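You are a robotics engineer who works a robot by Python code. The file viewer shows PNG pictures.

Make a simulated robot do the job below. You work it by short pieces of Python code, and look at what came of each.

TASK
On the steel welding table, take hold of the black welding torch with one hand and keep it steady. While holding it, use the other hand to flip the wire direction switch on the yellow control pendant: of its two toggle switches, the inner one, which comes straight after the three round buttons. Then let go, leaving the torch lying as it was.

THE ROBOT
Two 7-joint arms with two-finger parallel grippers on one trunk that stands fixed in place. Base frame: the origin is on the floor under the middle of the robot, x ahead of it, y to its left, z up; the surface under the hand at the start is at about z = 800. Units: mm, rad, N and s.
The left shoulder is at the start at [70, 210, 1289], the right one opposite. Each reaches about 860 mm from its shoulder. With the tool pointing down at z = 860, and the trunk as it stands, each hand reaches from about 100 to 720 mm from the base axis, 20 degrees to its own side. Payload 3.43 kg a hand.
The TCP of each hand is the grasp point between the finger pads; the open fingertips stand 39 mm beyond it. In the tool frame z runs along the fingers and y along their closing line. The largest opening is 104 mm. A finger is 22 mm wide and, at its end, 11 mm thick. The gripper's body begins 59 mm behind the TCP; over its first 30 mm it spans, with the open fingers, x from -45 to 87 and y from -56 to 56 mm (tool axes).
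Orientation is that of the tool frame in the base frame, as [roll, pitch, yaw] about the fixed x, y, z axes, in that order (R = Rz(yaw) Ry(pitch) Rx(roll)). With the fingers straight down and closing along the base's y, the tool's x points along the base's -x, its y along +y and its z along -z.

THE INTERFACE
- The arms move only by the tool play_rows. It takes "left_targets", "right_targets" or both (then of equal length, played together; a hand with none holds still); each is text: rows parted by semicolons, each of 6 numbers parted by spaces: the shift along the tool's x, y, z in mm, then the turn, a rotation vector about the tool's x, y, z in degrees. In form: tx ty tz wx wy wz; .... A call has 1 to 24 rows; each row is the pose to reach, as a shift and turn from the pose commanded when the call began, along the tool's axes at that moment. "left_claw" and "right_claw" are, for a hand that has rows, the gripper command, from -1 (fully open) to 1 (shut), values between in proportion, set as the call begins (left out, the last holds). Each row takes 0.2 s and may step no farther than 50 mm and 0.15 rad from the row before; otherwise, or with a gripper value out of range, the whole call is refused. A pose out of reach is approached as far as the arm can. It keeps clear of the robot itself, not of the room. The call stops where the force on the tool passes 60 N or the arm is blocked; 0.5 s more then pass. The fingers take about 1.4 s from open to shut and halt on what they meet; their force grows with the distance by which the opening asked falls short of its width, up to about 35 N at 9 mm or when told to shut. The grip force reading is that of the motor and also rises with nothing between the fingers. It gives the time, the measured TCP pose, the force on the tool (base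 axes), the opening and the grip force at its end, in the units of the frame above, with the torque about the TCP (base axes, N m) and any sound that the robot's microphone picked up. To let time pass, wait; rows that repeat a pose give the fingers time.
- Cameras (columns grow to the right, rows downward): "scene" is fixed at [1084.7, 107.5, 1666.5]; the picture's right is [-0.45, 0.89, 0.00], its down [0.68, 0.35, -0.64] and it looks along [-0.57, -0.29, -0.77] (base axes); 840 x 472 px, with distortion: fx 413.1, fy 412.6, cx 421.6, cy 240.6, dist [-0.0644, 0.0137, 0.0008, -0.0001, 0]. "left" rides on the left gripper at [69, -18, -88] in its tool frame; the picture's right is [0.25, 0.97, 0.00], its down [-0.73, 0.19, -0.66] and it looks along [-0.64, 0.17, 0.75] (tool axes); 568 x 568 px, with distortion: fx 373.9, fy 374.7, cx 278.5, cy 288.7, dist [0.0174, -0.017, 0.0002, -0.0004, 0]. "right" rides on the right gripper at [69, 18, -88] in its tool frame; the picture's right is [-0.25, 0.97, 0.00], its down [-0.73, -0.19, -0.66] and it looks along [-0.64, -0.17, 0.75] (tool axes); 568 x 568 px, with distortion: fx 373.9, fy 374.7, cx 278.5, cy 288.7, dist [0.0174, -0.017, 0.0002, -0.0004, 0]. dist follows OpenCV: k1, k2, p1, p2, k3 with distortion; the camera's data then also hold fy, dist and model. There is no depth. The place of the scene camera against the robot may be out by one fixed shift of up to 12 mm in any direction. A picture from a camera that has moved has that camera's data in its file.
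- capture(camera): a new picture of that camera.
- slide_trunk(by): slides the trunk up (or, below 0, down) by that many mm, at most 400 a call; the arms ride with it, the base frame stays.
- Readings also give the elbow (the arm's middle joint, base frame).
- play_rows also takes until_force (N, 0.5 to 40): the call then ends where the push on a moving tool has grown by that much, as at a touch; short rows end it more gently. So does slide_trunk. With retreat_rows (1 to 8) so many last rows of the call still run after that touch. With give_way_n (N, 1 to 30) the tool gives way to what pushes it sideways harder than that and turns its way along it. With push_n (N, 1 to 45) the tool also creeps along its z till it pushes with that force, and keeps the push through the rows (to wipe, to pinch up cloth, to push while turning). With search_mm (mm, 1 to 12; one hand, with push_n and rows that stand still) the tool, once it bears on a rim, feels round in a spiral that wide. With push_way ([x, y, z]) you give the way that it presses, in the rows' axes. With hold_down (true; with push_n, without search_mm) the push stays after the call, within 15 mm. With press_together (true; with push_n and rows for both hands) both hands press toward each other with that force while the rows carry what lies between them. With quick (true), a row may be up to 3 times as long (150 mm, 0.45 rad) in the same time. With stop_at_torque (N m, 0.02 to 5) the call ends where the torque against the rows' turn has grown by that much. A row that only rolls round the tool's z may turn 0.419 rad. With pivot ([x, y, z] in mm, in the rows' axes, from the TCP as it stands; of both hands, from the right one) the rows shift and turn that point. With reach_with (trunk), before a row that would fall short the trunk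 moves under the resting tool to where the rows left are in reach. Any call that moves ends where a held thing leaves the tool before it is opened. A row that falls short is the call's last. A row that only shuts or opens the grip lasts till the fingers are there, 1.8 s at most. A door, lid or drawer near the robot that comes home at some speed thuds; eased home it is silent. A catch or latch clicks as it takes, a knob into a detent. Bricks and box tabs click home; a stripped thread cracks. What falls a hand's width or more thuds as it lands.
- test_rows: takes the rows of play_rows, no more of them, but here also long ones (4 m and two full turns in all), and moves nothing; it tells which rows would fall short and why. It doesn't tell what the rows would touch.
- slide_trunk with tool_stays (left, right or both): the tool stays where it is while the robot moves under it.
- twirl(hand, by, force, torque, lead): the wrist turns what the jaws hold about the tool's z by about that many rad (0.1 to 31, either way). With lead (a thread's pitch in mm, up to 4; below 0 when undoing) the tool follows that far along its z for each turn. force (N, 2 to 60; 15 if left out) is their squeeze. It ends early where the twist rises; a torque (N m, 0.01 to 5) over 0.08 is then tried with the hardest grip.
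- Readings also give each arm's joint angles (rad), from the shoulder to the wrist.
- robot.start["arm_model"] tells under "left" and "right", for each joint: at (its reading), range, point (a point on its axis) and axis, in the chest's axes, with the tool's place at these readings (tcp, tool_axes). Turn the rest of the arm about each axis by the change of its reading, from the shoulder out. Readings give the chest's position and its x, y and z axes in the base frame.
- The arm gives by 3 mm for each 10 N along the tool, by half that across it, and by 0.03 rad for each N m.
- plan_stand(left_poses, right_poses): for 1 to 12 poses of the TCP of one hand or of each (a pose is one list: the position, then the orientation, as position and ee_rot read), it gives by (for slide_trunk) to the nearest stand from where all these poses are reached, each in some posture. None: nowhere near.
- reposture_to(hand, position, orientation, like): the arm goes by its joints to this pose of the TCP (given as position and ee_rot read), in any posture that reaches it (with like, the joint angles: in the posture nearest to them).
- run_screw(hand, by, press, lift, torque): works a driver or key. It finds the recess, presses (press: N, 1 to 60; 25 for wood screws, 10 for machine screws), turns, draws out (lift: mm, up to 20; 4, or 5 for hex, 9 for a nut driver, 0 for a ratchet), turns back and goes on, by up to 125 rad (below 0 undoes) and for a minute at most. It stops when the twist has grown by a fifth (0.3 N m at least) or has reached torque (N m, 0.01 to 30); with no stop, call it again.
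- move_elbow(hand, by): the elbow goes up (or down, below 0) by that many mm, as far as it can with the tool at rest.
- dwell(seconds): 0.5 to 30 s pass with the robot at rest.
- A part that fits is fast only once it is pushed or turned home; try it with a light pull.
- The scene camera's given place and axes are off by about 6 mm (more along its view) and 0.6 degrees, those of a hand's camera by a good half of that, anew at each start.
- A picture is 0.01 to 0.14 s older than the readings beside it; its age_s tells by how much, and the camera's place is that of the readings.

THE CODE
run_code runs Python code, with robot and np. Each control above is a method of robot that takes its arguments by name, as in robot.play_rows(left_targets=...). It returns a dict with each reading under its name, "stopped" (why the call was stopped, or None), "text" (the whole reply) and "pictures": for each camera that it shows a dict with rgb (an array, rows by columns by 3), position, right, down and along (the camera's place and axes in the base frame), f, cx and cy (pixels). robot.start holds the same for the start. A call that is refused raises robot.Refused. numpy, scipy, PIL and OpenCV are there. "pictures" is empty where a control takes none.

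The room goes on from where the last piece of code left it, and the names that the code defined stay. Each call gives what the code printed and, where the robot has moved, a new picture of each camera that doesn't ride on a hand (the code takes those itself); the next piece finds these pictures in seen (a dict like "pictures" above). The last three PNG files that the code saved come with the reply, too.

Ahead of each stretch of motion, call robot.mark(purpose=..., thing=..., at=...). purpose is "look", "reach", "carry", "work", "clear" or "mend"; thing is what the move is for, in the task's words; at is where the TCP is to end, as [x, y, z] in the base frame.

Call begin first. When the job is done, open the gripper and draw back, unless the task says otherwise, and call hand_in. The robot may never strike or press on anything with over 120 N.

Request:
begin()

```text
The code runs in /workdir/runs/start0.
clock: 0.0
left_position: [567.0, -18.7, 1225.9]
left_ee_rot: [3.141, 0.0, 3.14]
left_force: [0.6, -1.1, -0.6]
left_wrist_torque: [0.02, -0.02, -0.03]
left_opening: 104.2
left_grip_force: 0.1
left_joint angles: [2.173, -0.175, -2.084, 0.944, -1.463, 0.829, 2.574]
left_elbow: [361.4, 122.9, 1473.1]
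right_position: [317.4, -484.6, 1197.4]
right_ee_rot: [3.141, -0.001, -3.141]
right_force: [0.0, 0.0, 0.0]
right_wrist_torque: [0.0, 0.0, 0.03]
right_opening: 103.9
right_grip_force: 0.2
right_joint angles: [0.086, 2.34, -0.225, 2.066, -1.063, 0.607, 2.105]
right_elbow: [79.3, -470.5, 1530.6]
trunk travel left (down, up): [-783.0, 157.0]
chest position: [4.7, -2.6, 1288.4]
chest axes: [[1.0, 0.0, -0.0033], [0.0, 1.0, 0.0023], [0.0033, -0.0023, 1.0]]
at 0 s; pictures: scene
```

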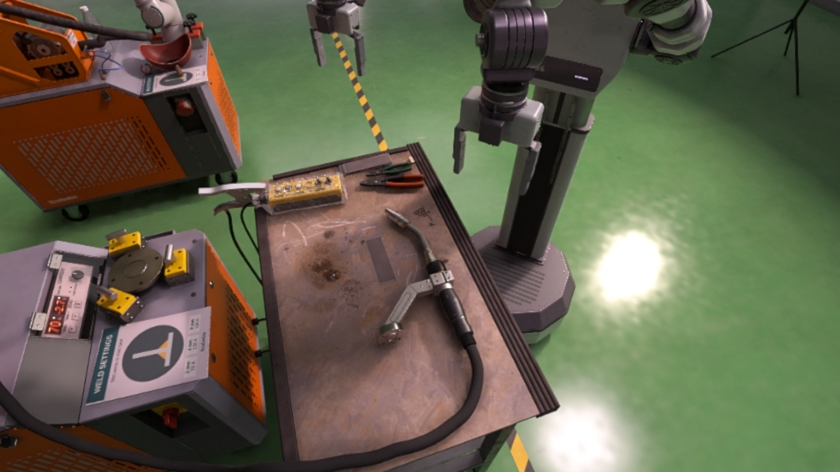

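```python
from PIL import Image
import cv2
print(robot.start.keys())
P={}
for c in ['scene','left','right']:
    r=robot.capture(camera=c)
    p=r['pictures'][c]; P[c]=p
    print(c,{k:v for k,v in p.items() if k!='rgb'})
Image.fromarray(P['scene']['rgb']).crop((180,110,600,472)).resize((1680,1448),Image.LANCZOS).save('s.png')
Image.fromarray(P['left']['rgb']).resize((1136,1136),Image.LANCZOS).save('l.png')
Image.fromarray(P['right']['rgb']).resize((1136,1136),Image.LANCZOS).save('r.png')
print(robot.start['arm_model'])
```

```text
dict_keys(['stopped', 'text', 'clock', 'left_position', 'left_ee_rot', 'left_force', 'left_wrist_torque', 'left_opening', 'left_grip_force', 'left_joint angles', 'left_elbow', 'right_position', 'right_ee_rot', 'right_force', 'right_wrist_torque', 'right_opening', 'right_grip_force', 'right_joint angles', 'right_elbow', 'trunk travel left (down, up)', 'chest position', 'chest axes', 'pictures', 'arm_model'])
scene {'position': array([1084.7,  107.5, 1666.5]), 'right': array([-0.4539,  0.891 ,  0.    ]), 'down': array([ 0.6824,  0.3476, -0.643 ]), 'along': array([-0.573 , -0.2919, -0.7658]), 'f': 413.1, 'cx': 421.6, 'cy': 240.6, 'fy': 412.6, 'dist': array([-0.0644,  0.0137,  0.0008, -0.0001,  0.    ]), 'model': 'radial', 'age_s': 0.114}
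left {'position': array([ 498.1,  -36.5, 1312.8]), 'right': array([-0.2518,  0.9678,  0.0015]), 'down': array([0.7297, 0.1888, 0.6571]), 'along': array([ 0.6357,  0.1665, -0.7538]), 'f': 373.9, 'cx': 278.5, 'cy': 288.7, 'fy': 374.7, 'dist': array([ 0.0174, -0.017 ,  0.0002, -0.0004,  0.    ]), 'model': 'radial', 'age_s': 0.104}
right {'position': array([ 250. , -466.9, 1286.4]), 'right': array([0.2526, 0.9676, 0.0015]), 'down': array([ 0.7306, -0.1918,  0.6552]), 'along': array([ 0.6343, -0.1645, -0.7554]), 'f': 373.9, 'cx': 278.5, 'cy': 288.7, 'fy': 374.7, 'dist': array([ 0.0174, -0.017 ,  0.0002, -0.0004,  0.    ]), 'model': 'radial', 'age_s': 0.117}
{'left': {'at': [2.17224, -0.17383, -2.08322, 0.94387, -1.46259, 0.82903, 2.57523], 'range': [[-1.15192, 2.96706], [-0.40143, 2.56563], [-2.56563, 2.56563], [0.03491, 2.51327], [-1.46608, 1.46608], [-2.00713, 2.00713], [-3.00197, 3.00197]], 'point': [[65.8, 141.8, 0.1], [65.8, 212.5, 0.0], [152.1, 194.2, 59.7], [358.2, 125.5, 184.2], [509.4, -41.3, 192.0], [556.9, -11.5, 141.0], [557.2, -11.8, 86.0]], 'axis': [[0.0, -1.0, 0.0023], [-0.5686, 0.0019, 0.8226], [-0.8102, 0.1717, -0.5604], [0.5653, 0.4814, -0.6698], [-0.5653, -0.3653, -0.7396], [-0.5361, 0.8441, -0.0071], [-0.0068, 0.0041, 1.0]], 'slides': [False, False, False, False, False, False, False], 'tcp': [558.2, -12.3, -58.5], 'tool_axes': [[-1.0, 0.0005, -0.0068], [0.0005, 1.0, -0.0041], [0.0068, -0.0041, -1.0]]}, 'right': {'at': [0.08482, 2.33996, -0.22427, 2.06699, -1.06325, 0.6079, 2.10574], 'range': [[-1.15192, 2.96706], [-0.40143, 2.56563], [-2.56563, 2.56563], [0.03491, 2.51327], [-1.46608, 1.46608], [-2.00713, 2.00713], [-3.00197, 3.00197]], 'point': [[65.8, -135.9, 0.8], [65.8, -206.6, 0.9], [59.3, -283.0, 74.9], [73.9, -465.9, 245.3], [286.3, -441.4, 174.7],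 [308.7, -478.9, 112.7], [309.0, -479.1, 57.7]], 'axis': [[0.0, -1.0, 0.0023], [-0.9961, -0.0002, -0.088], [-0.0612, -0.717, 0.6944], [0.16, 0.6797, 0.7158], [0.4153, -0.7042, 0.5759], [0.8604, 0.5097, 0.0028], [0.0053, -0.0035, -1.0]], 'slides': [False, False, False, False, False, False, False], 'tcp': [309.8, -479.6, -86.8], 'tool_axes': [[-1.0, 0.0, -0.0053], [0.0001, 1.0, -0.0035], [0.0053, -0.0035, -1.0]]}}
at 0 s; pictures: s.png, l.png, r.png
```

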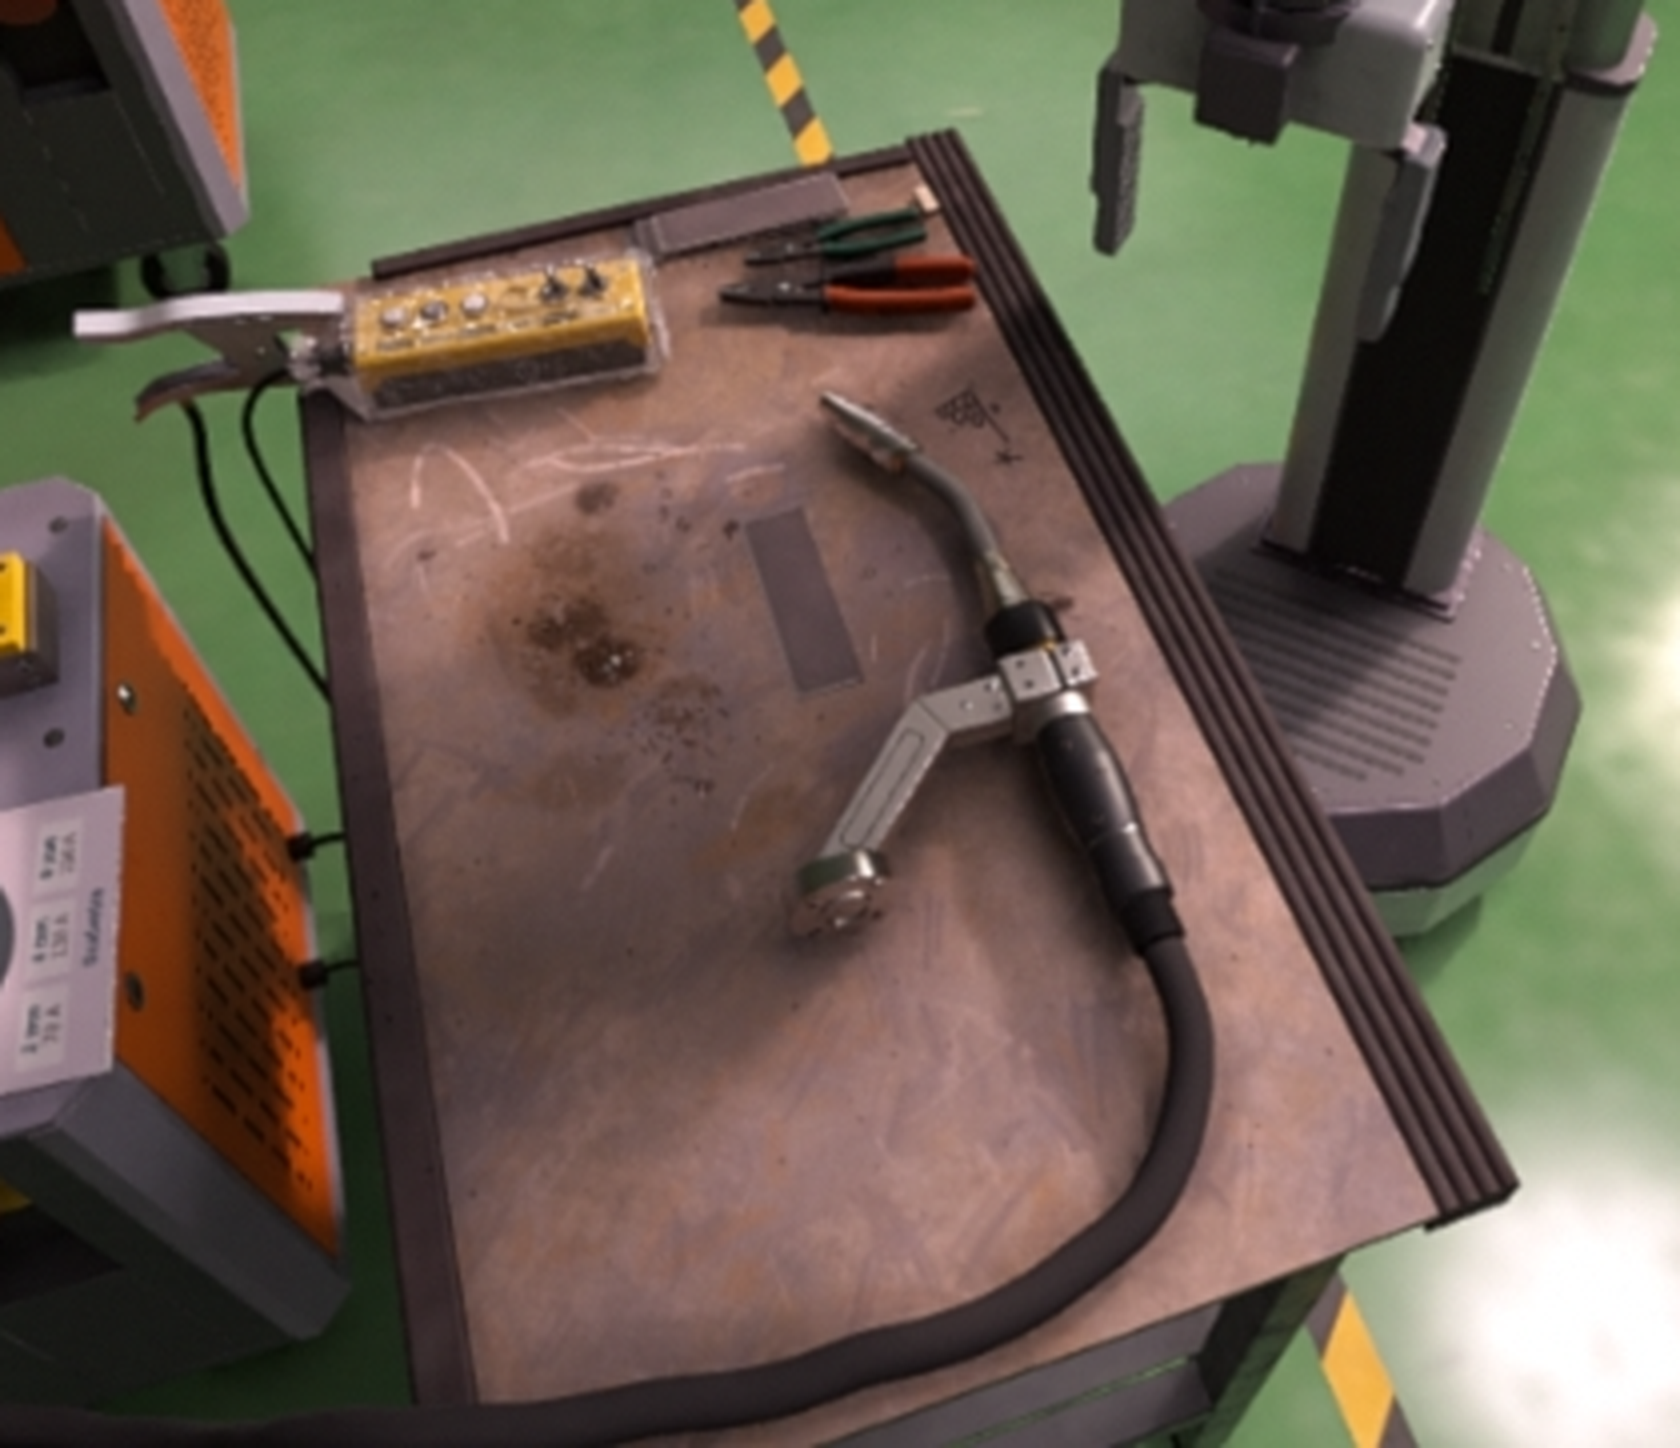

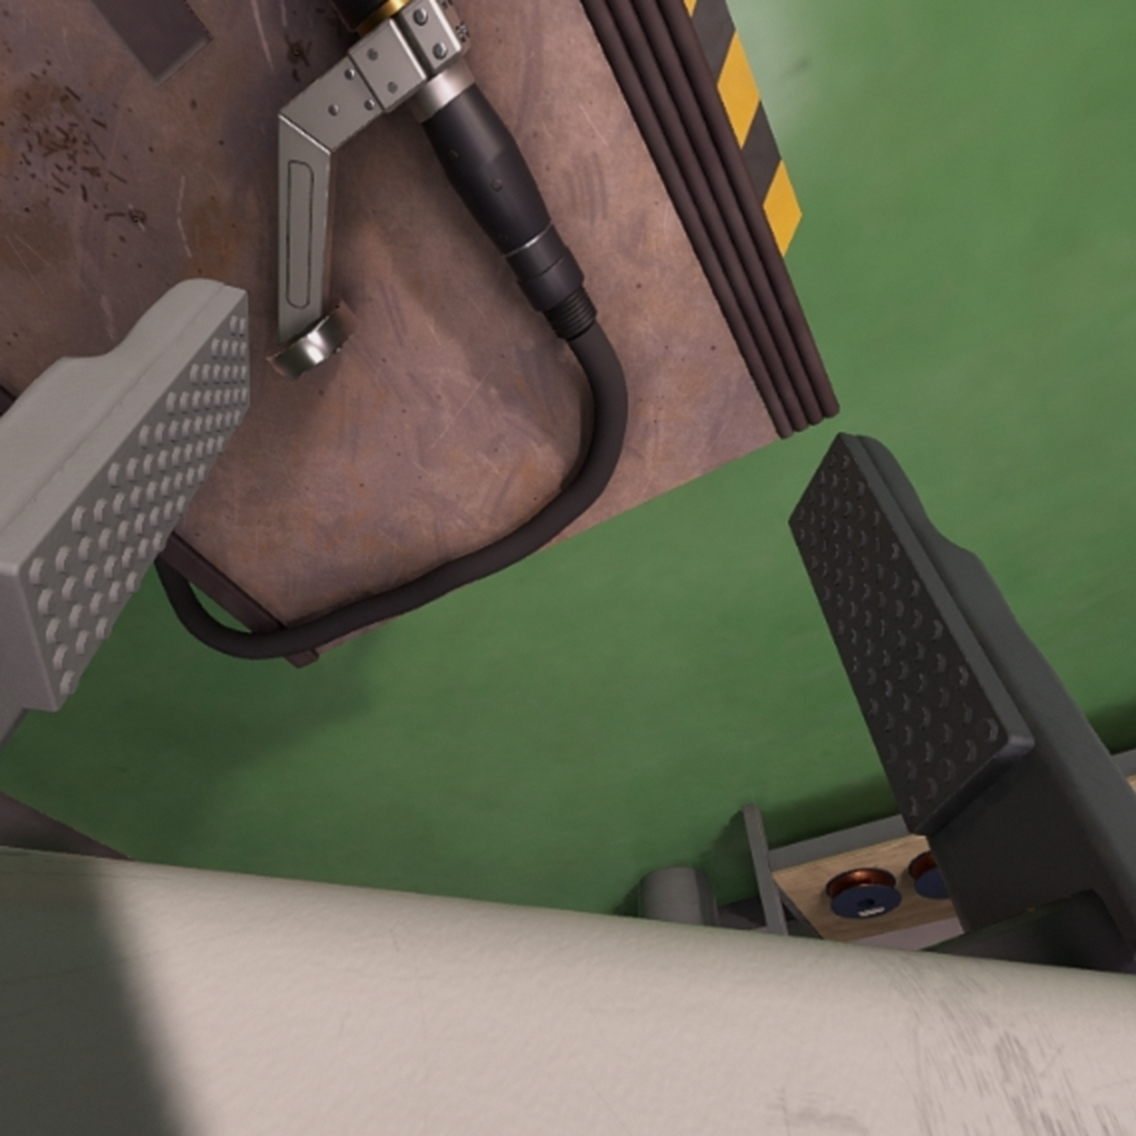

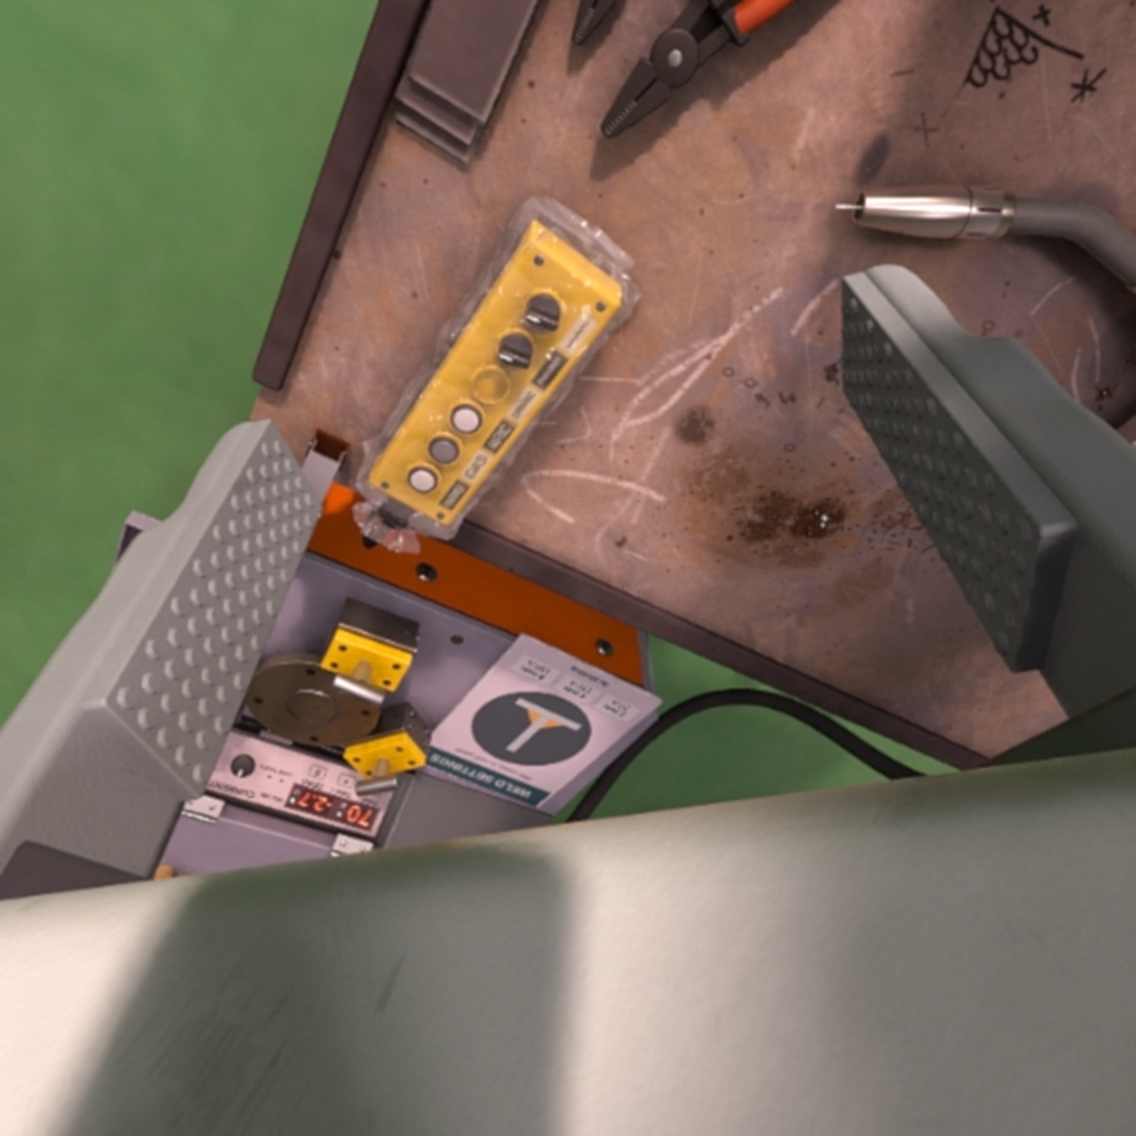

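```python
def crop(p,box,s,name):
    im=Image.fromarray(p['rgb'] if isinstance(p,dict) else p).crop(box)
    im=im.resize((im.width*s,im.height*s),Image.BICUBIC); im.save(name)
def K(p): return np.array([[p['f'],0,p['cx']],[0,p['fy'],p['cy']],[0,0,1]])
def ray(p,u,v):
    x,y=cv2.undistortPoints(np.array([[[u,v]]],float),K(p),np.array(p['dist'],float))[0,0]
    d=x*np.array(p['right'])+y*np.array(p['down'])+np.array(p['along'])
    return np.array(p['position'],float),d/np.linalg.norm(d)
def onz(p,u,v,z):
    o,d=ray(p,u,v); return o+d*(z-o[2])/d[2]
def proj(p,X):
    X=np.atleast_2d(np.array(X,float))-p['position']
    c=np.stack([X@p['right'],X@p['down'],X@p['along']],1)
    return cv2.projectPoints(c,np.zeros(3),np.zeros(3),K(p),np.array(p['dist'],float))[0][:,0]
def tri(*obs):
    A=np.zeros((3,3));b=np.zeros(3);R=[]
    for p,u,v in obs:
        o,d=ray(p,u,v);M=np.eye(3)-np.outer(d,d);A+=M;b+=M@o;R.append((o,M))
    X=np.linalg.solve(A,b)
    return X.round(1),[round(float(np.linalg.norm(M@(X-o))),1) for o,M in R]
def avg(c,n=8):
    ps=[robot.capture(camera=c)['pictures'][c] for i in range(n)]
    p=dict(ps[0]); p['rgb']=np.mean([q['rgb'].astype(float) for q in ps],0).round().astype(np.uint8); return p
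for c in P: P[c]=avg(c)
crop(P['right'],(170,90,330,290),7,'r.png')
crop(P['scene'],(250,160,360,225),12,'s.png')
crop(P['scene'],(370,195,500,365),8,'s2.png')
```

```text
at 0 s; pictures: r.png, s.png, s2.png
```

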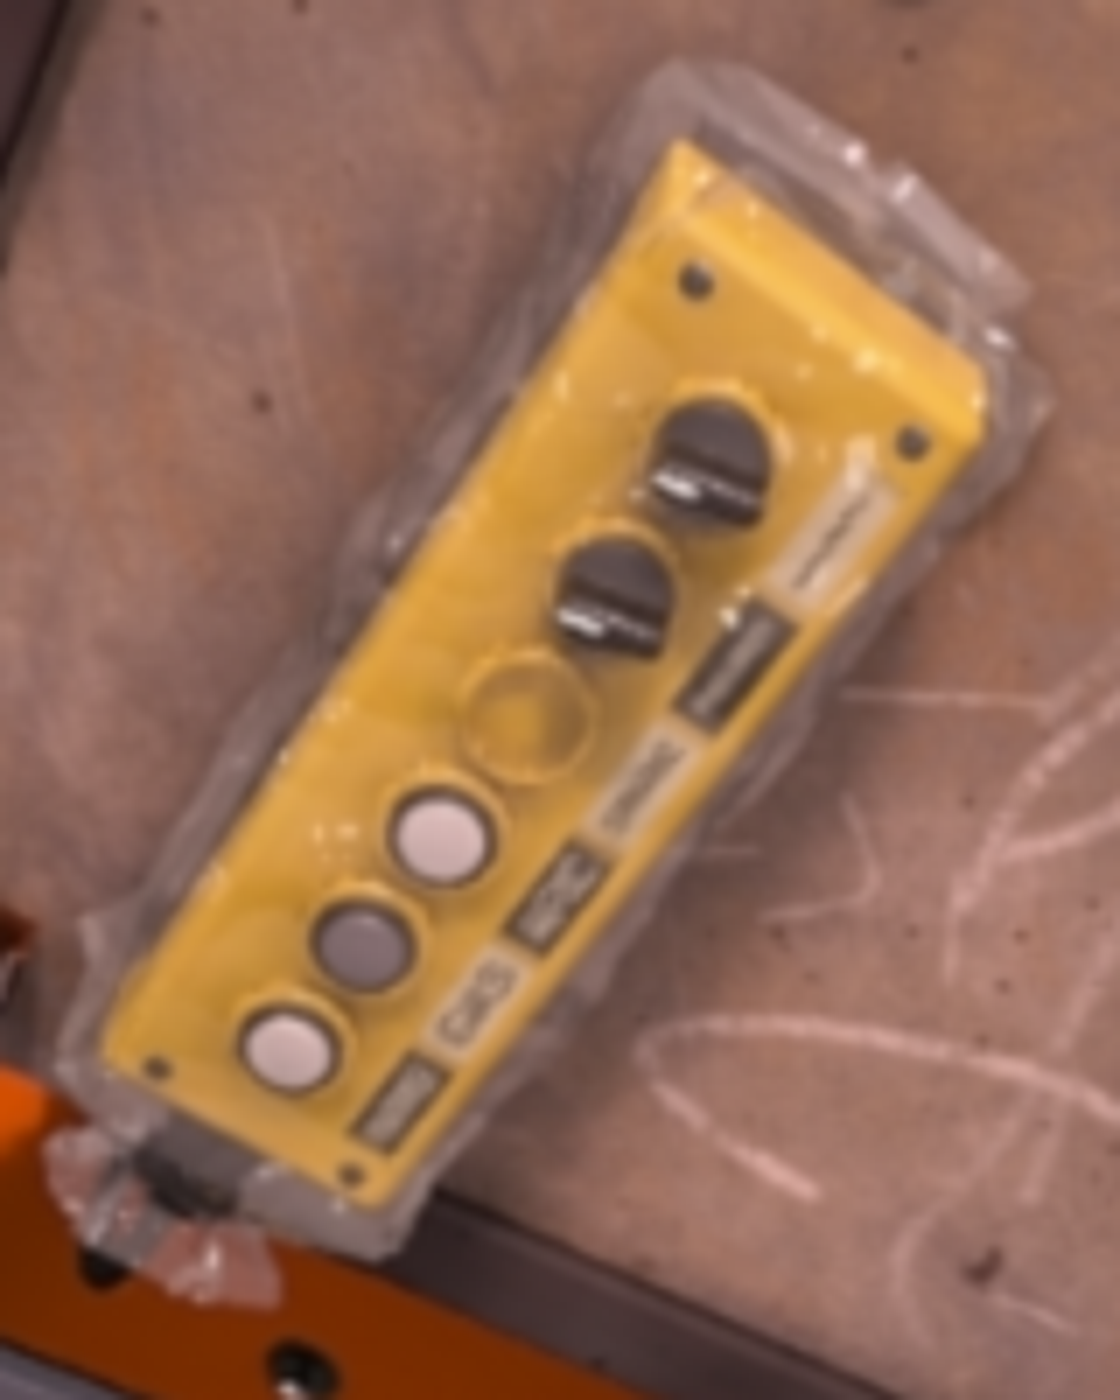

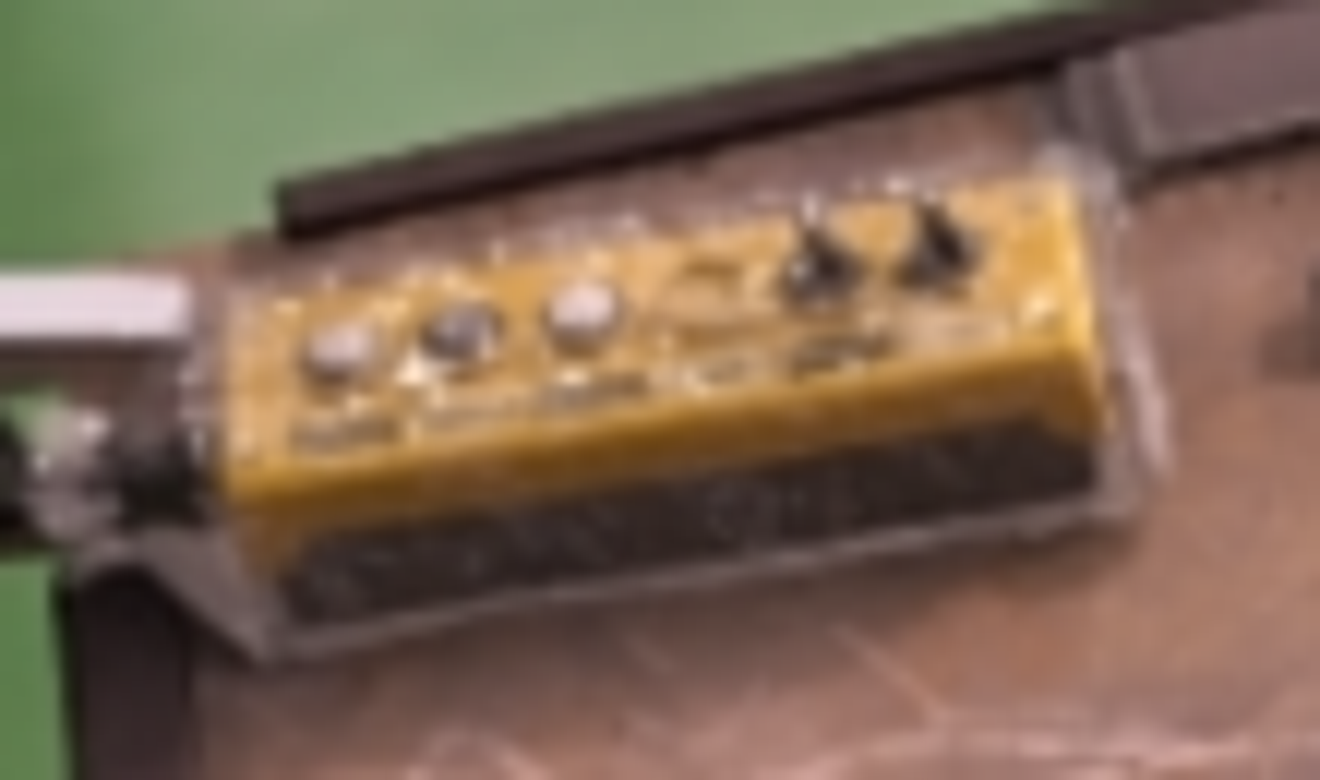

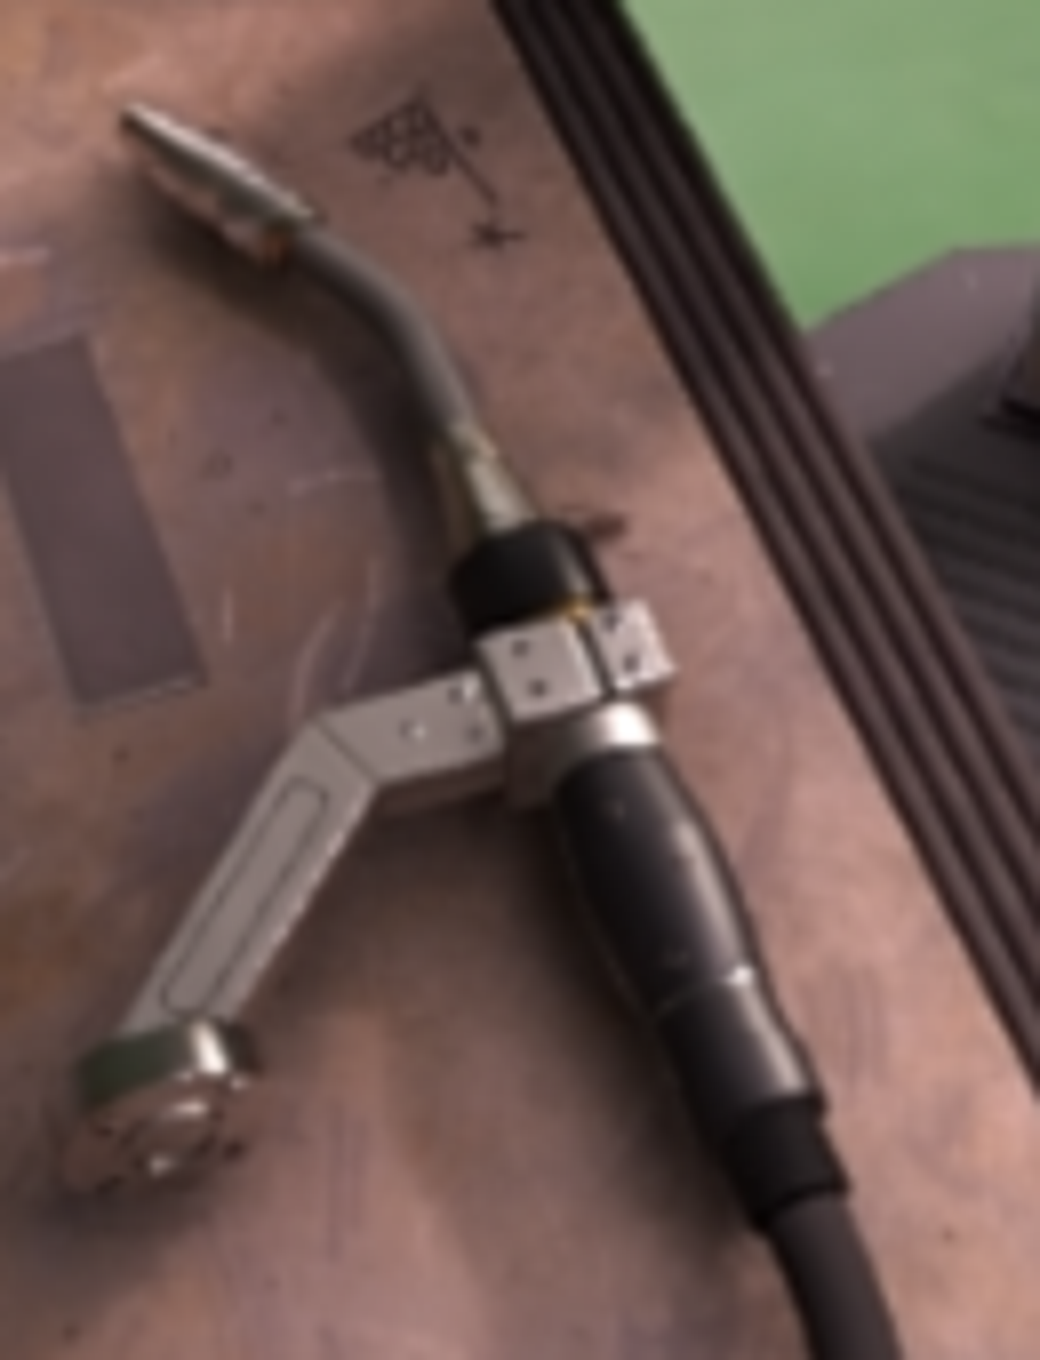

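```python
def cp(p,box,s):
    return lambda X,Y:(p,box[0]+X/s-0.5,box[1]+Y/s-0.5)
R_=cp(P['right'],(170,90),7); S_=cp(P['scene'],(250,160),12); S2=cp(P['scene'],(370,195),8); L_=cp(P['left'],(0,0),2); R2=cp(P['right'],(0,0),2); S4=cp(P['scene'],(180,110),4)
print('b1',tri(R_(288,1048),S_(342,350)))
print('b2',tri(R_(362,945),S_(460,327)))
print('b3',tri(R_(441,838),S_(583,305)))
print('sw in',tri(R_(615,595),S_(820,268)))
print('sw out',tri(R_(712,458),S_(935,250)))
print('screw',tri(R_(695,282),S_(1027,203)))
print('table star',tri(R2(1086,88),S2(490,236)))
print('table spot',tri(R2(824,520),S4(615,661)))
print('plier pivot',tri(R2(676,57),S4(775,290)))
print('plate corner',tri(L_(160,82),S2(82,716)),tri(L_(210,41),S2(204,682)))
print('bracket screw',tri(L_(333,109),S2(414,732)),tri(L_(373,54),S2(521,648)),tri(L_(392,87),S2(538,687)),tri(L_(440,50),S2(630,662)))
print('handle screws',tri(L_(496,185),S2(678,950)),tri(L_(453,154),S2(618,812)))
print('handle center front',tri(L_(447,105),S2(607,775)),'ring',tri(L_(530,245),S2(708,1000)),'end',tri(L_(560,295),S2(768,1125)),tri(L_(579,330),S2(803,1210)))
crop(P['left'],(150,0,330,190),7,'l.png')
```

```text
b1 (array([ 501.3, -634.1,  868.9]), [11.5, 11.5])
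b2 (array([ 482.9, -612.3,  870.5]), [11.9, 11.9])
b3 (array([ 464.5, -589.9,  872.4]), [11.5, 11.5])
sw in (array([ 428.5, -546.5,  874.1]), [11.5, 11.5])
sw out (array([ 410.5, -525.1,  874.7]), [11.9, 11.9])
screw (array([ 383.9, -519.4,  871.7]), [10.4, 10.4])
table star (array([ 383.9, -216.9,  821. ]), [3.9, 3.9])
table spot (array([ 645.9, -358.6,  813.9]), [7.0, 7.0])
plier pivot (array([ 319.1, -431.5,  837.2]), [11.6, 11.6])
plate corner (array([ 619.7, -240.5,  813. ]), [5.5, 5.5]) (array([ 592.6, -211.9,  815.5]), [5.7, 5.7])
bracket screw (array([ 600.2, -136.1,  851.6]), [4.1, 4.1]) (array([ 568.5, -116. ,  867.2]), [4.8, 4.8]) (array([ 579.6, -105.2,  868.7]), [4.7, 4.7]) (array([558.7, -84.7, 868.2]), [5.2, 5.2])
handle screws (array([619.4, -43.3, 829.5]), [1.5, 1.5]) (array([603. , -69.9, 860.5]), [3.1, 3.1])
handle center front (array([584.5, -79.4, 846.8]), [4.9, 4.9]) ring (array([641.3, -21.4, 851.4]), [5.6, 5.6]) end (array([666.6,   5.8, 845.8]), [3.4, 3.4]) (array([685.2,  23.7, 845.3]), [3.1, 3.1])
at 0 s; pictures: l.png
```

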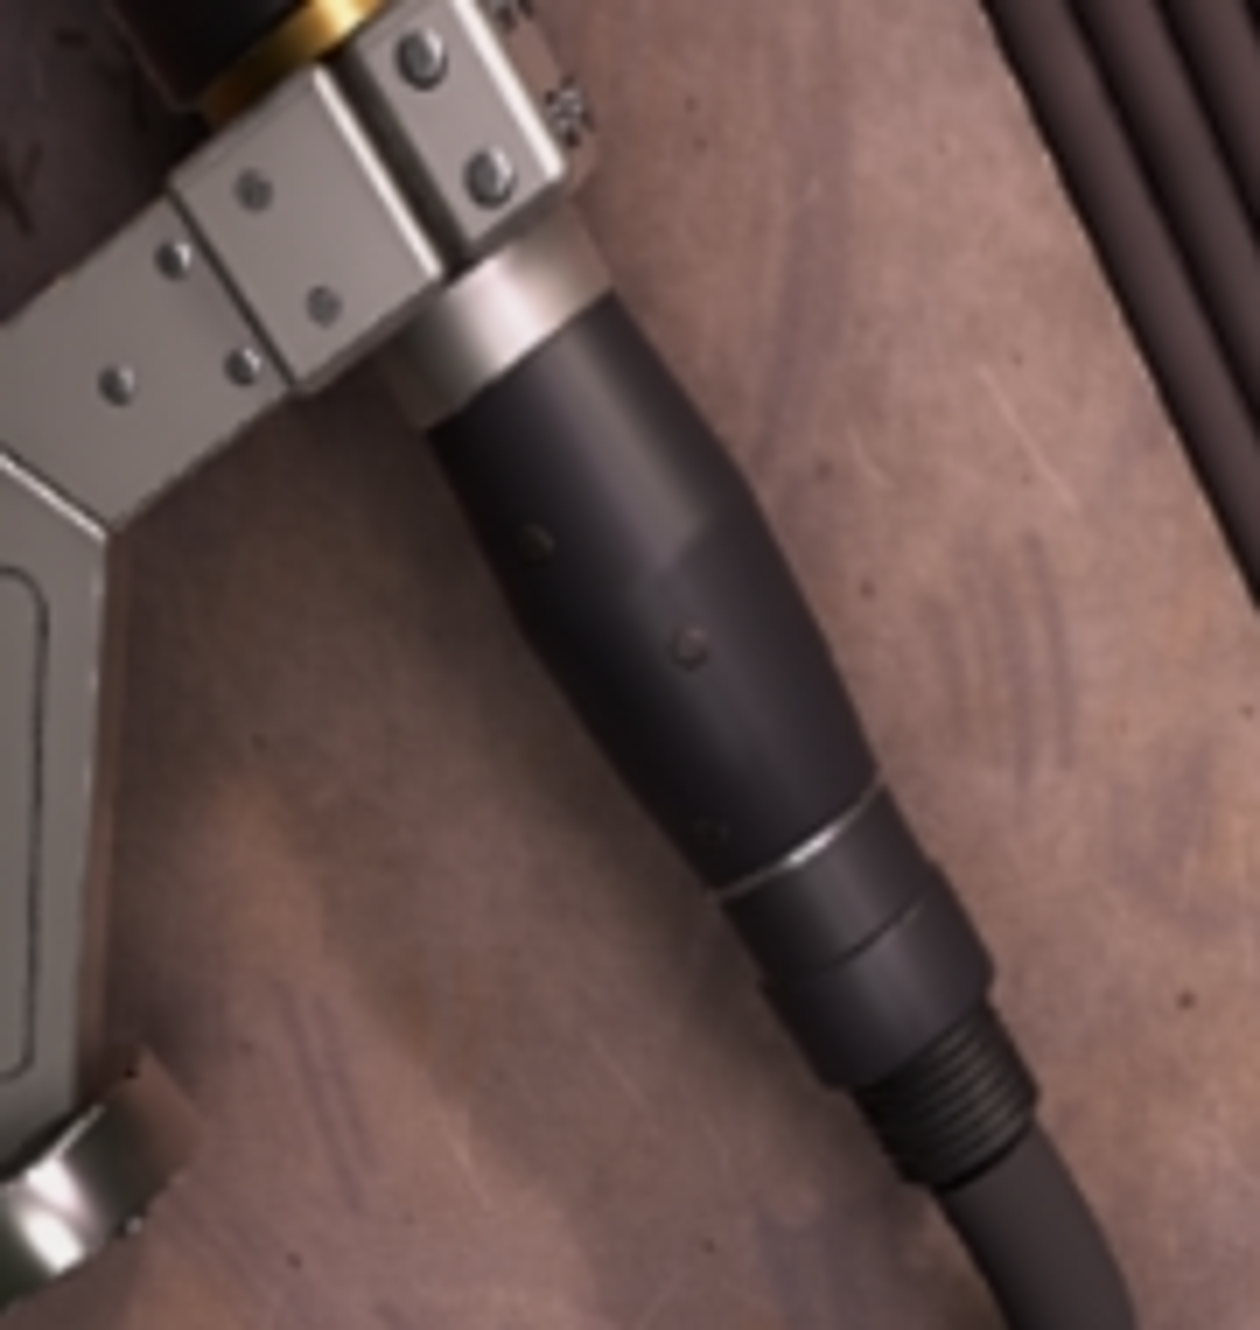

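```python
from scipy.spatial.transform import Rotation as Rot, Slerp
def Rm(rpy): return Rot.from_euler('xyz',rpy).as_matrix()
def down(yaw): return Rot.from_euler('z',yaw,degrees=True).as_matrix()@np.diag([-1.,1,-1])
def rpy(R): return list(Rot.from_matrix(R).as_euler('xyz'))
def rows(p0,R0,poses):
    return '; '.join(' '.join('%.3f'%v for v in list(R0.T@(np.array(p)-p0))+list(Rot.from_matrix(R0.T@R).as_rotvec(degrees=True))) for p,R in poses)
def path(p0,R0,p1,R1,n,ease=True):
    sl=Slerp([0,1],Rot.from_matrix([R0,R1])); out=[]
    for i in range(1,n+1):
        t=i/n
        if ease: t=0.5*t+0.5*(0.5-0.5*np.cos(np.pi*t))
        t=min(t,1)
        out.append((np.array(p0)+(np.array(p1)-np.array(p0))*t,sl(t).as_matrix()))
    return out
def pose(r,h): return np.array(r[h+'_position'],float),Rm(r[h+'_ee_rot'])
def ortho(p,c,z,half,s,name=None):
    n=int(2*half*s); g=(np.arange(n)+.5)/s-half
    X,Y=np.meshgrid(c[0]+g,c[1]-g)
    uv=proj(p,np.stack([X.ravel(),Y.ravel(),np.full(n*n,float(z))],1)).reshape(n,n,2).astype(np.float32)
    im=cv2.remap(p['rgb'],uv[...,0],uv[...,1],cv2.INTER_CUBIC)
    if name: Image.fromarray(im).save(name)
    return im
ortho(P['right'],(450,-560),868,120,4,'r.png')
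ortho(P['left'],(620,-50),838,120,4,'l.png')
for z in (860,875):
  print([onz(*R_(*q),z).round(1) for q in [(288,1048),(362,945),(441,838),(615,595),(712,458),(695,282),(912,442),(157,1068),(350,1173)]])
st=robot.start
pl,Rl=pose(st,'left'); pr,Rr=pose(st,'right')
print(robot.test_rows(left_targets=rows(pl,Rl,path(pl,Rl,[612,-50,855],down(45.7),12)))['text'])
for y in (-45,-20,0,45):
  print(y,robot.test_rows(right_targets=rows(pr,Rr,path(pr,Rr,[430,-545,915],down(y),12)))['text'])
print(robot.plan_stand(left_poses=[[612,-50,855]+rpy(down(45.7))],right_poses=[[430,-545,915]+rpy(down(y)) for y in (-70,-20,30)]))
```

```text
[array([ 499.2, -626.2,  860. ]), array([ 481.2, -604.4,  860. ]), array([ 463.8, -582.6,  860. ]), array([ 427.6, -538.7,  860. ]), array([ 409.1, -516.4,  860. ]), array([ 381.6, -511.6,  860. ]), array([ 414.9, -484.1,  860. ]), array([ 497.1, -652.5,  860. ]), array([ 530.2, -625.1,  860. ])]
[array([ 490.4, -620.6,  875. ]), array([ 473.1, -599.5,  875. ]), array([ 456.3, -578.6,  875. ]), array([ 421.3, -536.1,  875. ]), array([ 403.5, -514.7,  875. ]), array([ 376.9, -510.1,  875. ]), array([ 409.1, -483.5,  875. ]), array([ 488.4, -646. ,  875. ]), array([ 520.3, -619.6,  875. ])]
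left hand would fall short: row 10, 11, 12 (row 10: joint 2, 7 at its end (1 is at the shoulder); short by 29.0 mm and 0.07 rad; another posture of the arm reaches the last pose; with reach_with the robot looks for a place from which the rows are in reach)
-45 every row is in reach
-20 every row is in reach
0 every row is in reach
45 every row is in reach
{'stopped': None, 'text': 'by: -200.0', 'by': -200.0, 'pictures': {}}
at 0 s; pictures: scene, r.png, l.png
```

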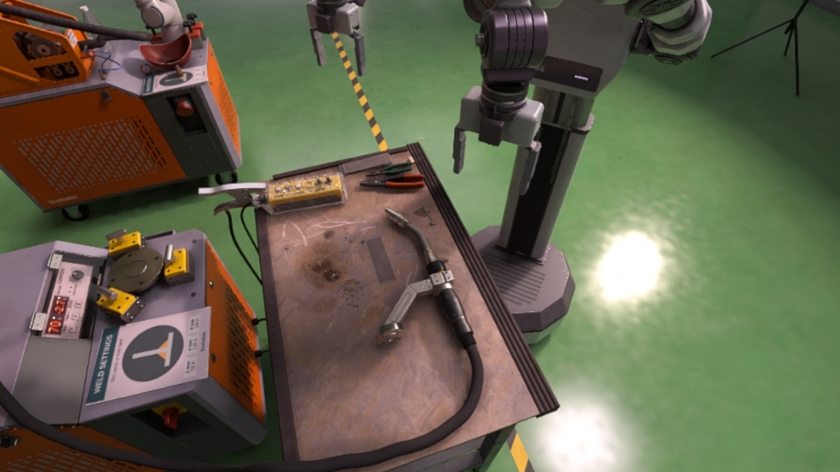

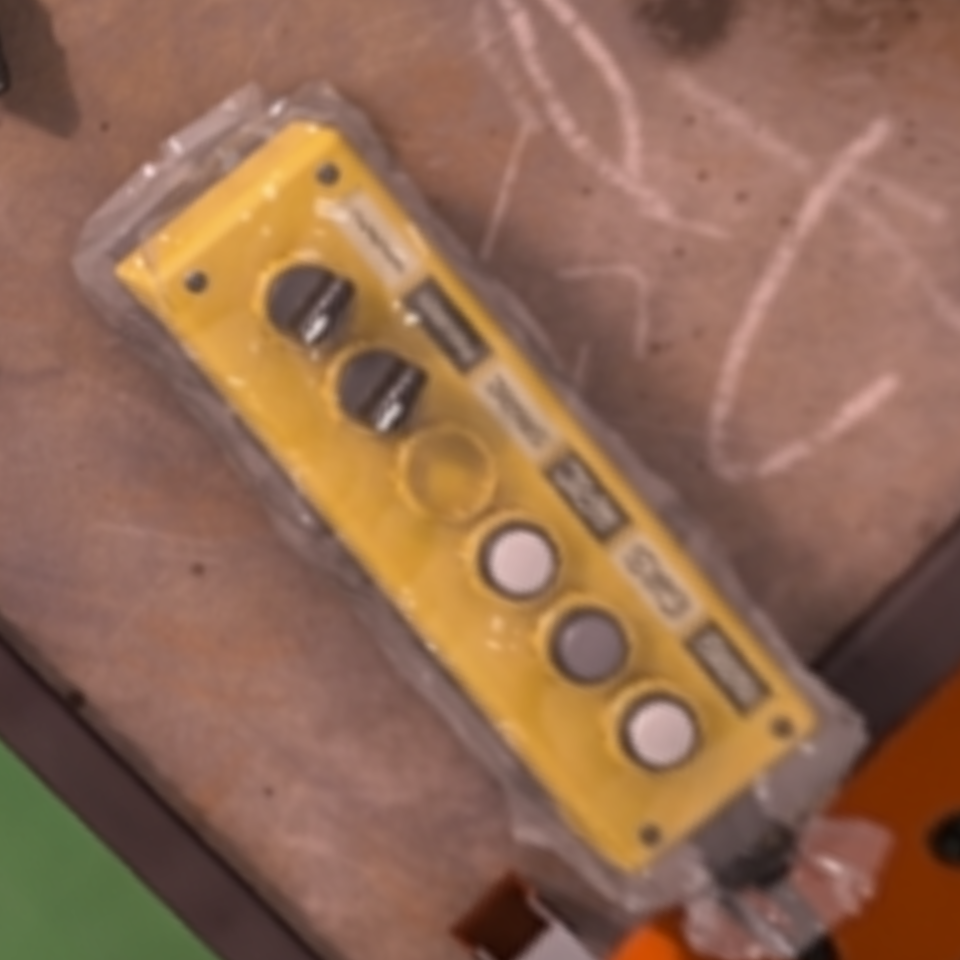

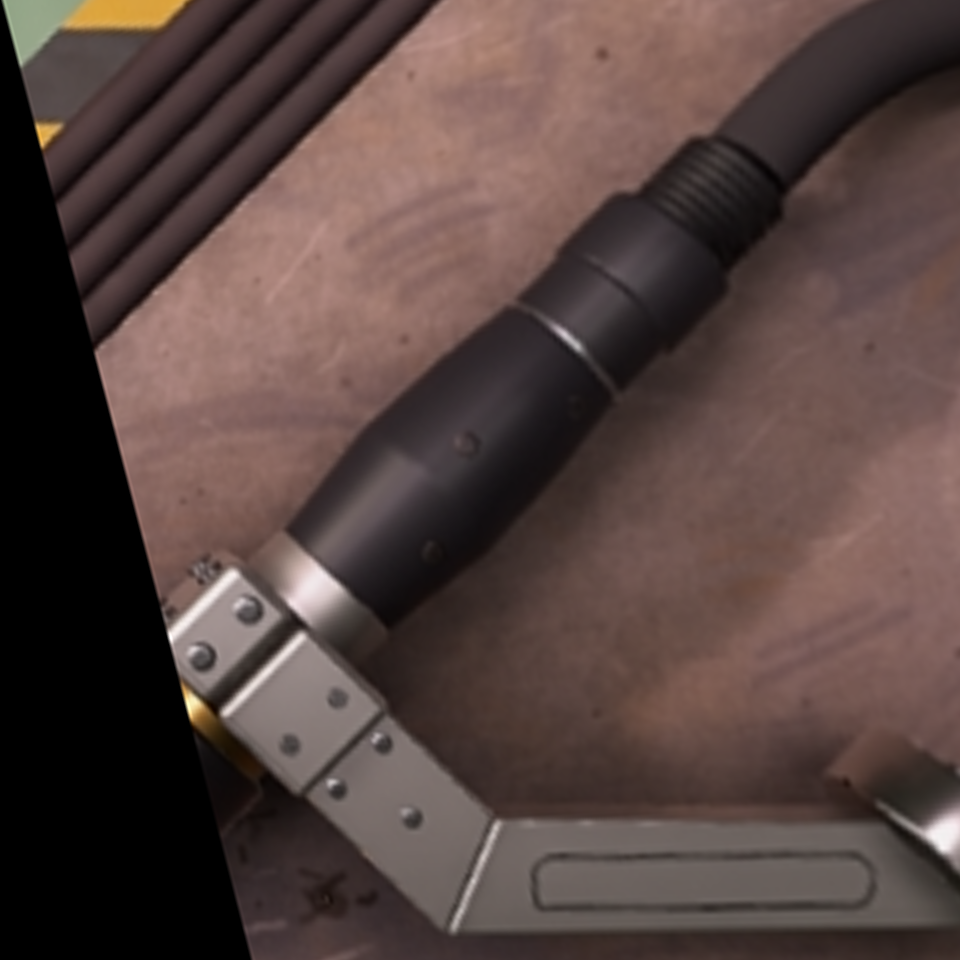

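```python
from scipy.optimize import least_squares
AM=st['arm_model']; CP=np.array(st['chest position']); CA=np.array(st['chest axes']).T
def fk(h,q,dz=0):
    m=AM[h]; R=np.eye(3); t=np.zeros(3); pts=[]
    for i in range(7):
        a=np.array(m['axis'][i]);a/=np.linalg.norm(a);p=np.array(m['point'][i])
        pts.append(R@p+t)
        Ri=Rot.from_rotvec(a*(q[i]-m['at'][i])).as_matrix()
        t=R@(p-Ri@p)+t; R=R@Ri
    c=CP+[0,0,dz]
    return CA@(R@np.array(m['tcp'])+t)+c, CA@R@np.array(m['tool_axes']).T, [CA@p+c for p in pts]
print(fk('left',st['left_joint angles'])[:2])
def ik(h,p,R,q0,dz=0,fix=None):
    rg=np.array(AM[h]['range'])
    def f(q):
        a,b,_=fk(h,q,dz)
        e=list(a-p)+list(300*Rot.from_matrix(R.T@b).as_rotvec())+list(0.3*(q-q0))
        if fix: e.append(100*(q[fix[0]]-fix[1]))
        return e
    s=least_squares(f,np.clip(q0,rg[:,0]+1e-3,rg[:,1]-1e-3),bounds=(rg[:,0],rg[:,1]))
    return s.x,np.linalg.norm(s.fun[:6])
q0=np.array(st['left_joint angles'])
for dz in (0,-100,-200):
  for yaw in (46,-134):
    for j3 in (-2.1,-1.6,-1.1,-0.6):
        qq=q0.copy(); 
        if yaw<0: qq[6]-=3
        q,e=ik('left',np.array([610,-55,855.]),down(yaw),qq,dz,(2,j3))
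        print(dz,yaw,q.round(2),round(e,1),fk('left',q,dz)[2][3].round())
for dz in (100,150,200):
  for yaw in (46,-134):
    print(dz,yaw,robot.test_rows(left_targets=rows(pl,Rl,path(pl,Rl,[610,-55,855+dz],down(yaw),16)))['text'])
```

```text
(array([ 562.57377319,  -14.87097907, 1228.15639259]), array([[-1.00001772e+00,  2.03065875e-03,  4.20880083e-03],
       [ 2.06538465e-03,  1.00000908e+00, -1.83501427e-04],
       [-4.20709587e-03, -1.78321040e-04, -1.00003074e+00]]))
0 46 [ 1.29 -0.4  -1.99  0.14 -1.2   0.26  3.  ] 30.6 [ 371.   46. 1190.]
0 46 [ 1.28 -0.36 -1.61  0.18 -1.25 -0.11  2.89] 30.7 [ 379.   58. 1195.]
0 46 [ 1.25 -0.35 -1.05  0.04 -1.15 -0.6   2.54] 27.2 [ 382.   62. 1199.]
0 46 [ 1.19 -0.34 -0.54  0.03 -0.82 -1.05  2.08] 10.5 [ 386.   76. 1191.]
0 -134 [ 1.33 -0.38 -2.15  0.31 -1.13  0.36  0.08] 24.6 [ 378.   55. 1197.]
0 -134 [ 1.28 -0.36 -1.61  0.18 -1.25 -0.11 -0.25] 30.5 [ 379.   58. 1195.]
0 -134 [ 1.25 -0.35 -1.05  0.04 -1.15 -0.6  -0.61] 27.1 [ 382.   62. 1199.]
0 -134 [ 1.19 -0.34 -0.54  0.03 -0.82 -1.05 -1.06] 10.4 [ 386.   76. 1191.]
-100 46 [ 1.49 -0.4  -1.98  0.2  -1.38  0.37  3.  ] 19.8 [ 384.   46. 1149.]
-100 46 [ 1.46 -0.37 -1.61  0.21 -1.44 -0.02  2.95] 16.6 [ 389.   53. 1154.]
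-100 46 [ 1.44 -0.38 -1.09  0.04 -1.4  -0.53  2.7 ] 16.5 [ 390.   55. 1160.]
-100 46 [ 1.38 -0.34 -0.58  0.03 -1.24 -1.04  2.45] 6.9 [ 399.   76. 1152.]
-100 -134 [ 1.52 -0.39 -2.12  0.37 -1.3   0.47  0.07] 9.5 [ 388.   52. 1158.]
-100 -134 [ 1.46 -0.37 -1.61  0.21 -1.44 -0.02 -0.19] 16.5 [ 389.   53. 1154.]
-100 -134 [ 1.44 -0.38 -1.09  0.04 -1.4  -0.53 -0.44] 16.4 [ 390.   55. 1160.]
-100 -134 [ 1.38 -0.34 -0.58  0.03 -1.24 -1.04 -0.69] 6.8 [ 399.   76. 1152.]
-200 46 [ 1.67 -0.4  -2.08  0.26 -1.47  0.59  3.  ] 26.1 [ 387.   47. 1106.]
-200 46 [ 1.64 -0.36 -1.78  0.28 -1.47  0.26  3.  ] 36.6 [ 392.   58. 1104.]
-200 46 [ 1.57 -0.38 -0.97  0.03 -1.47 -0.61  2.72] 39.8 [ 391.   56. 1107.]
-200 46 [ 1.54 -0.34 -0.5   0.03 -1.47 -1.08  2.64] 18.7 [ 401.   78. 1106.]
-200 -134 [ 1.73 -0.38 -2.12  0.44 -1.42  0.6   0.06] 6.8 [ 389.   54. 1123.]
-200 -134 [ 1.7  -0.23 -1.77  0.65 -1.47  0.25  0.12] 20.9 [ 407.   99. 1125.]
-200 -134 [ 1.63 -0.15 -1.6   0.74 -1.47  0.06  0.14] 39.7 [ 416.  125. 1109.]
-200 -134 [ 1.54 -0.34 -0.5   0.03 -1.47 -1.08 -0.5 ] 18.7 [ 401.   78. 1106.]
100 46 left hand would fall short: row 14, 15, 16 (row 14: joint 2, 7 at its end (1 is at the shoulder); short by 13.0 mm and 0.035 rad; another posture of the arm reaches the last pose; with reach_with the robot looks for a place from which the rows are in reach)
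100 -134 every row is in reach
150 46 left hand would fall short: row 14, 15, 16 (row 14: joint 2, 5, 7 at its end (1 is at the shoulder); short by 9.0 mm and 0.035 rad; another posture of the arm reaches the last pose; with reach_with the robot looks for a place from which the rows are in reach)
150 -134 every row is in reach
200 46 left hand would fall short: row 11, 12, 13, 14, 15, 16 (row 11: joint 5, 7 at its end (1 is at the shoulder); short by 6.0 mm and 0.035 rad; another posture of the arm reaches the last pose; with reach_with the robot looks for a place from which the rows are in reach)
200 -134 every row is in reach
at 0 s; pictures: scene
```

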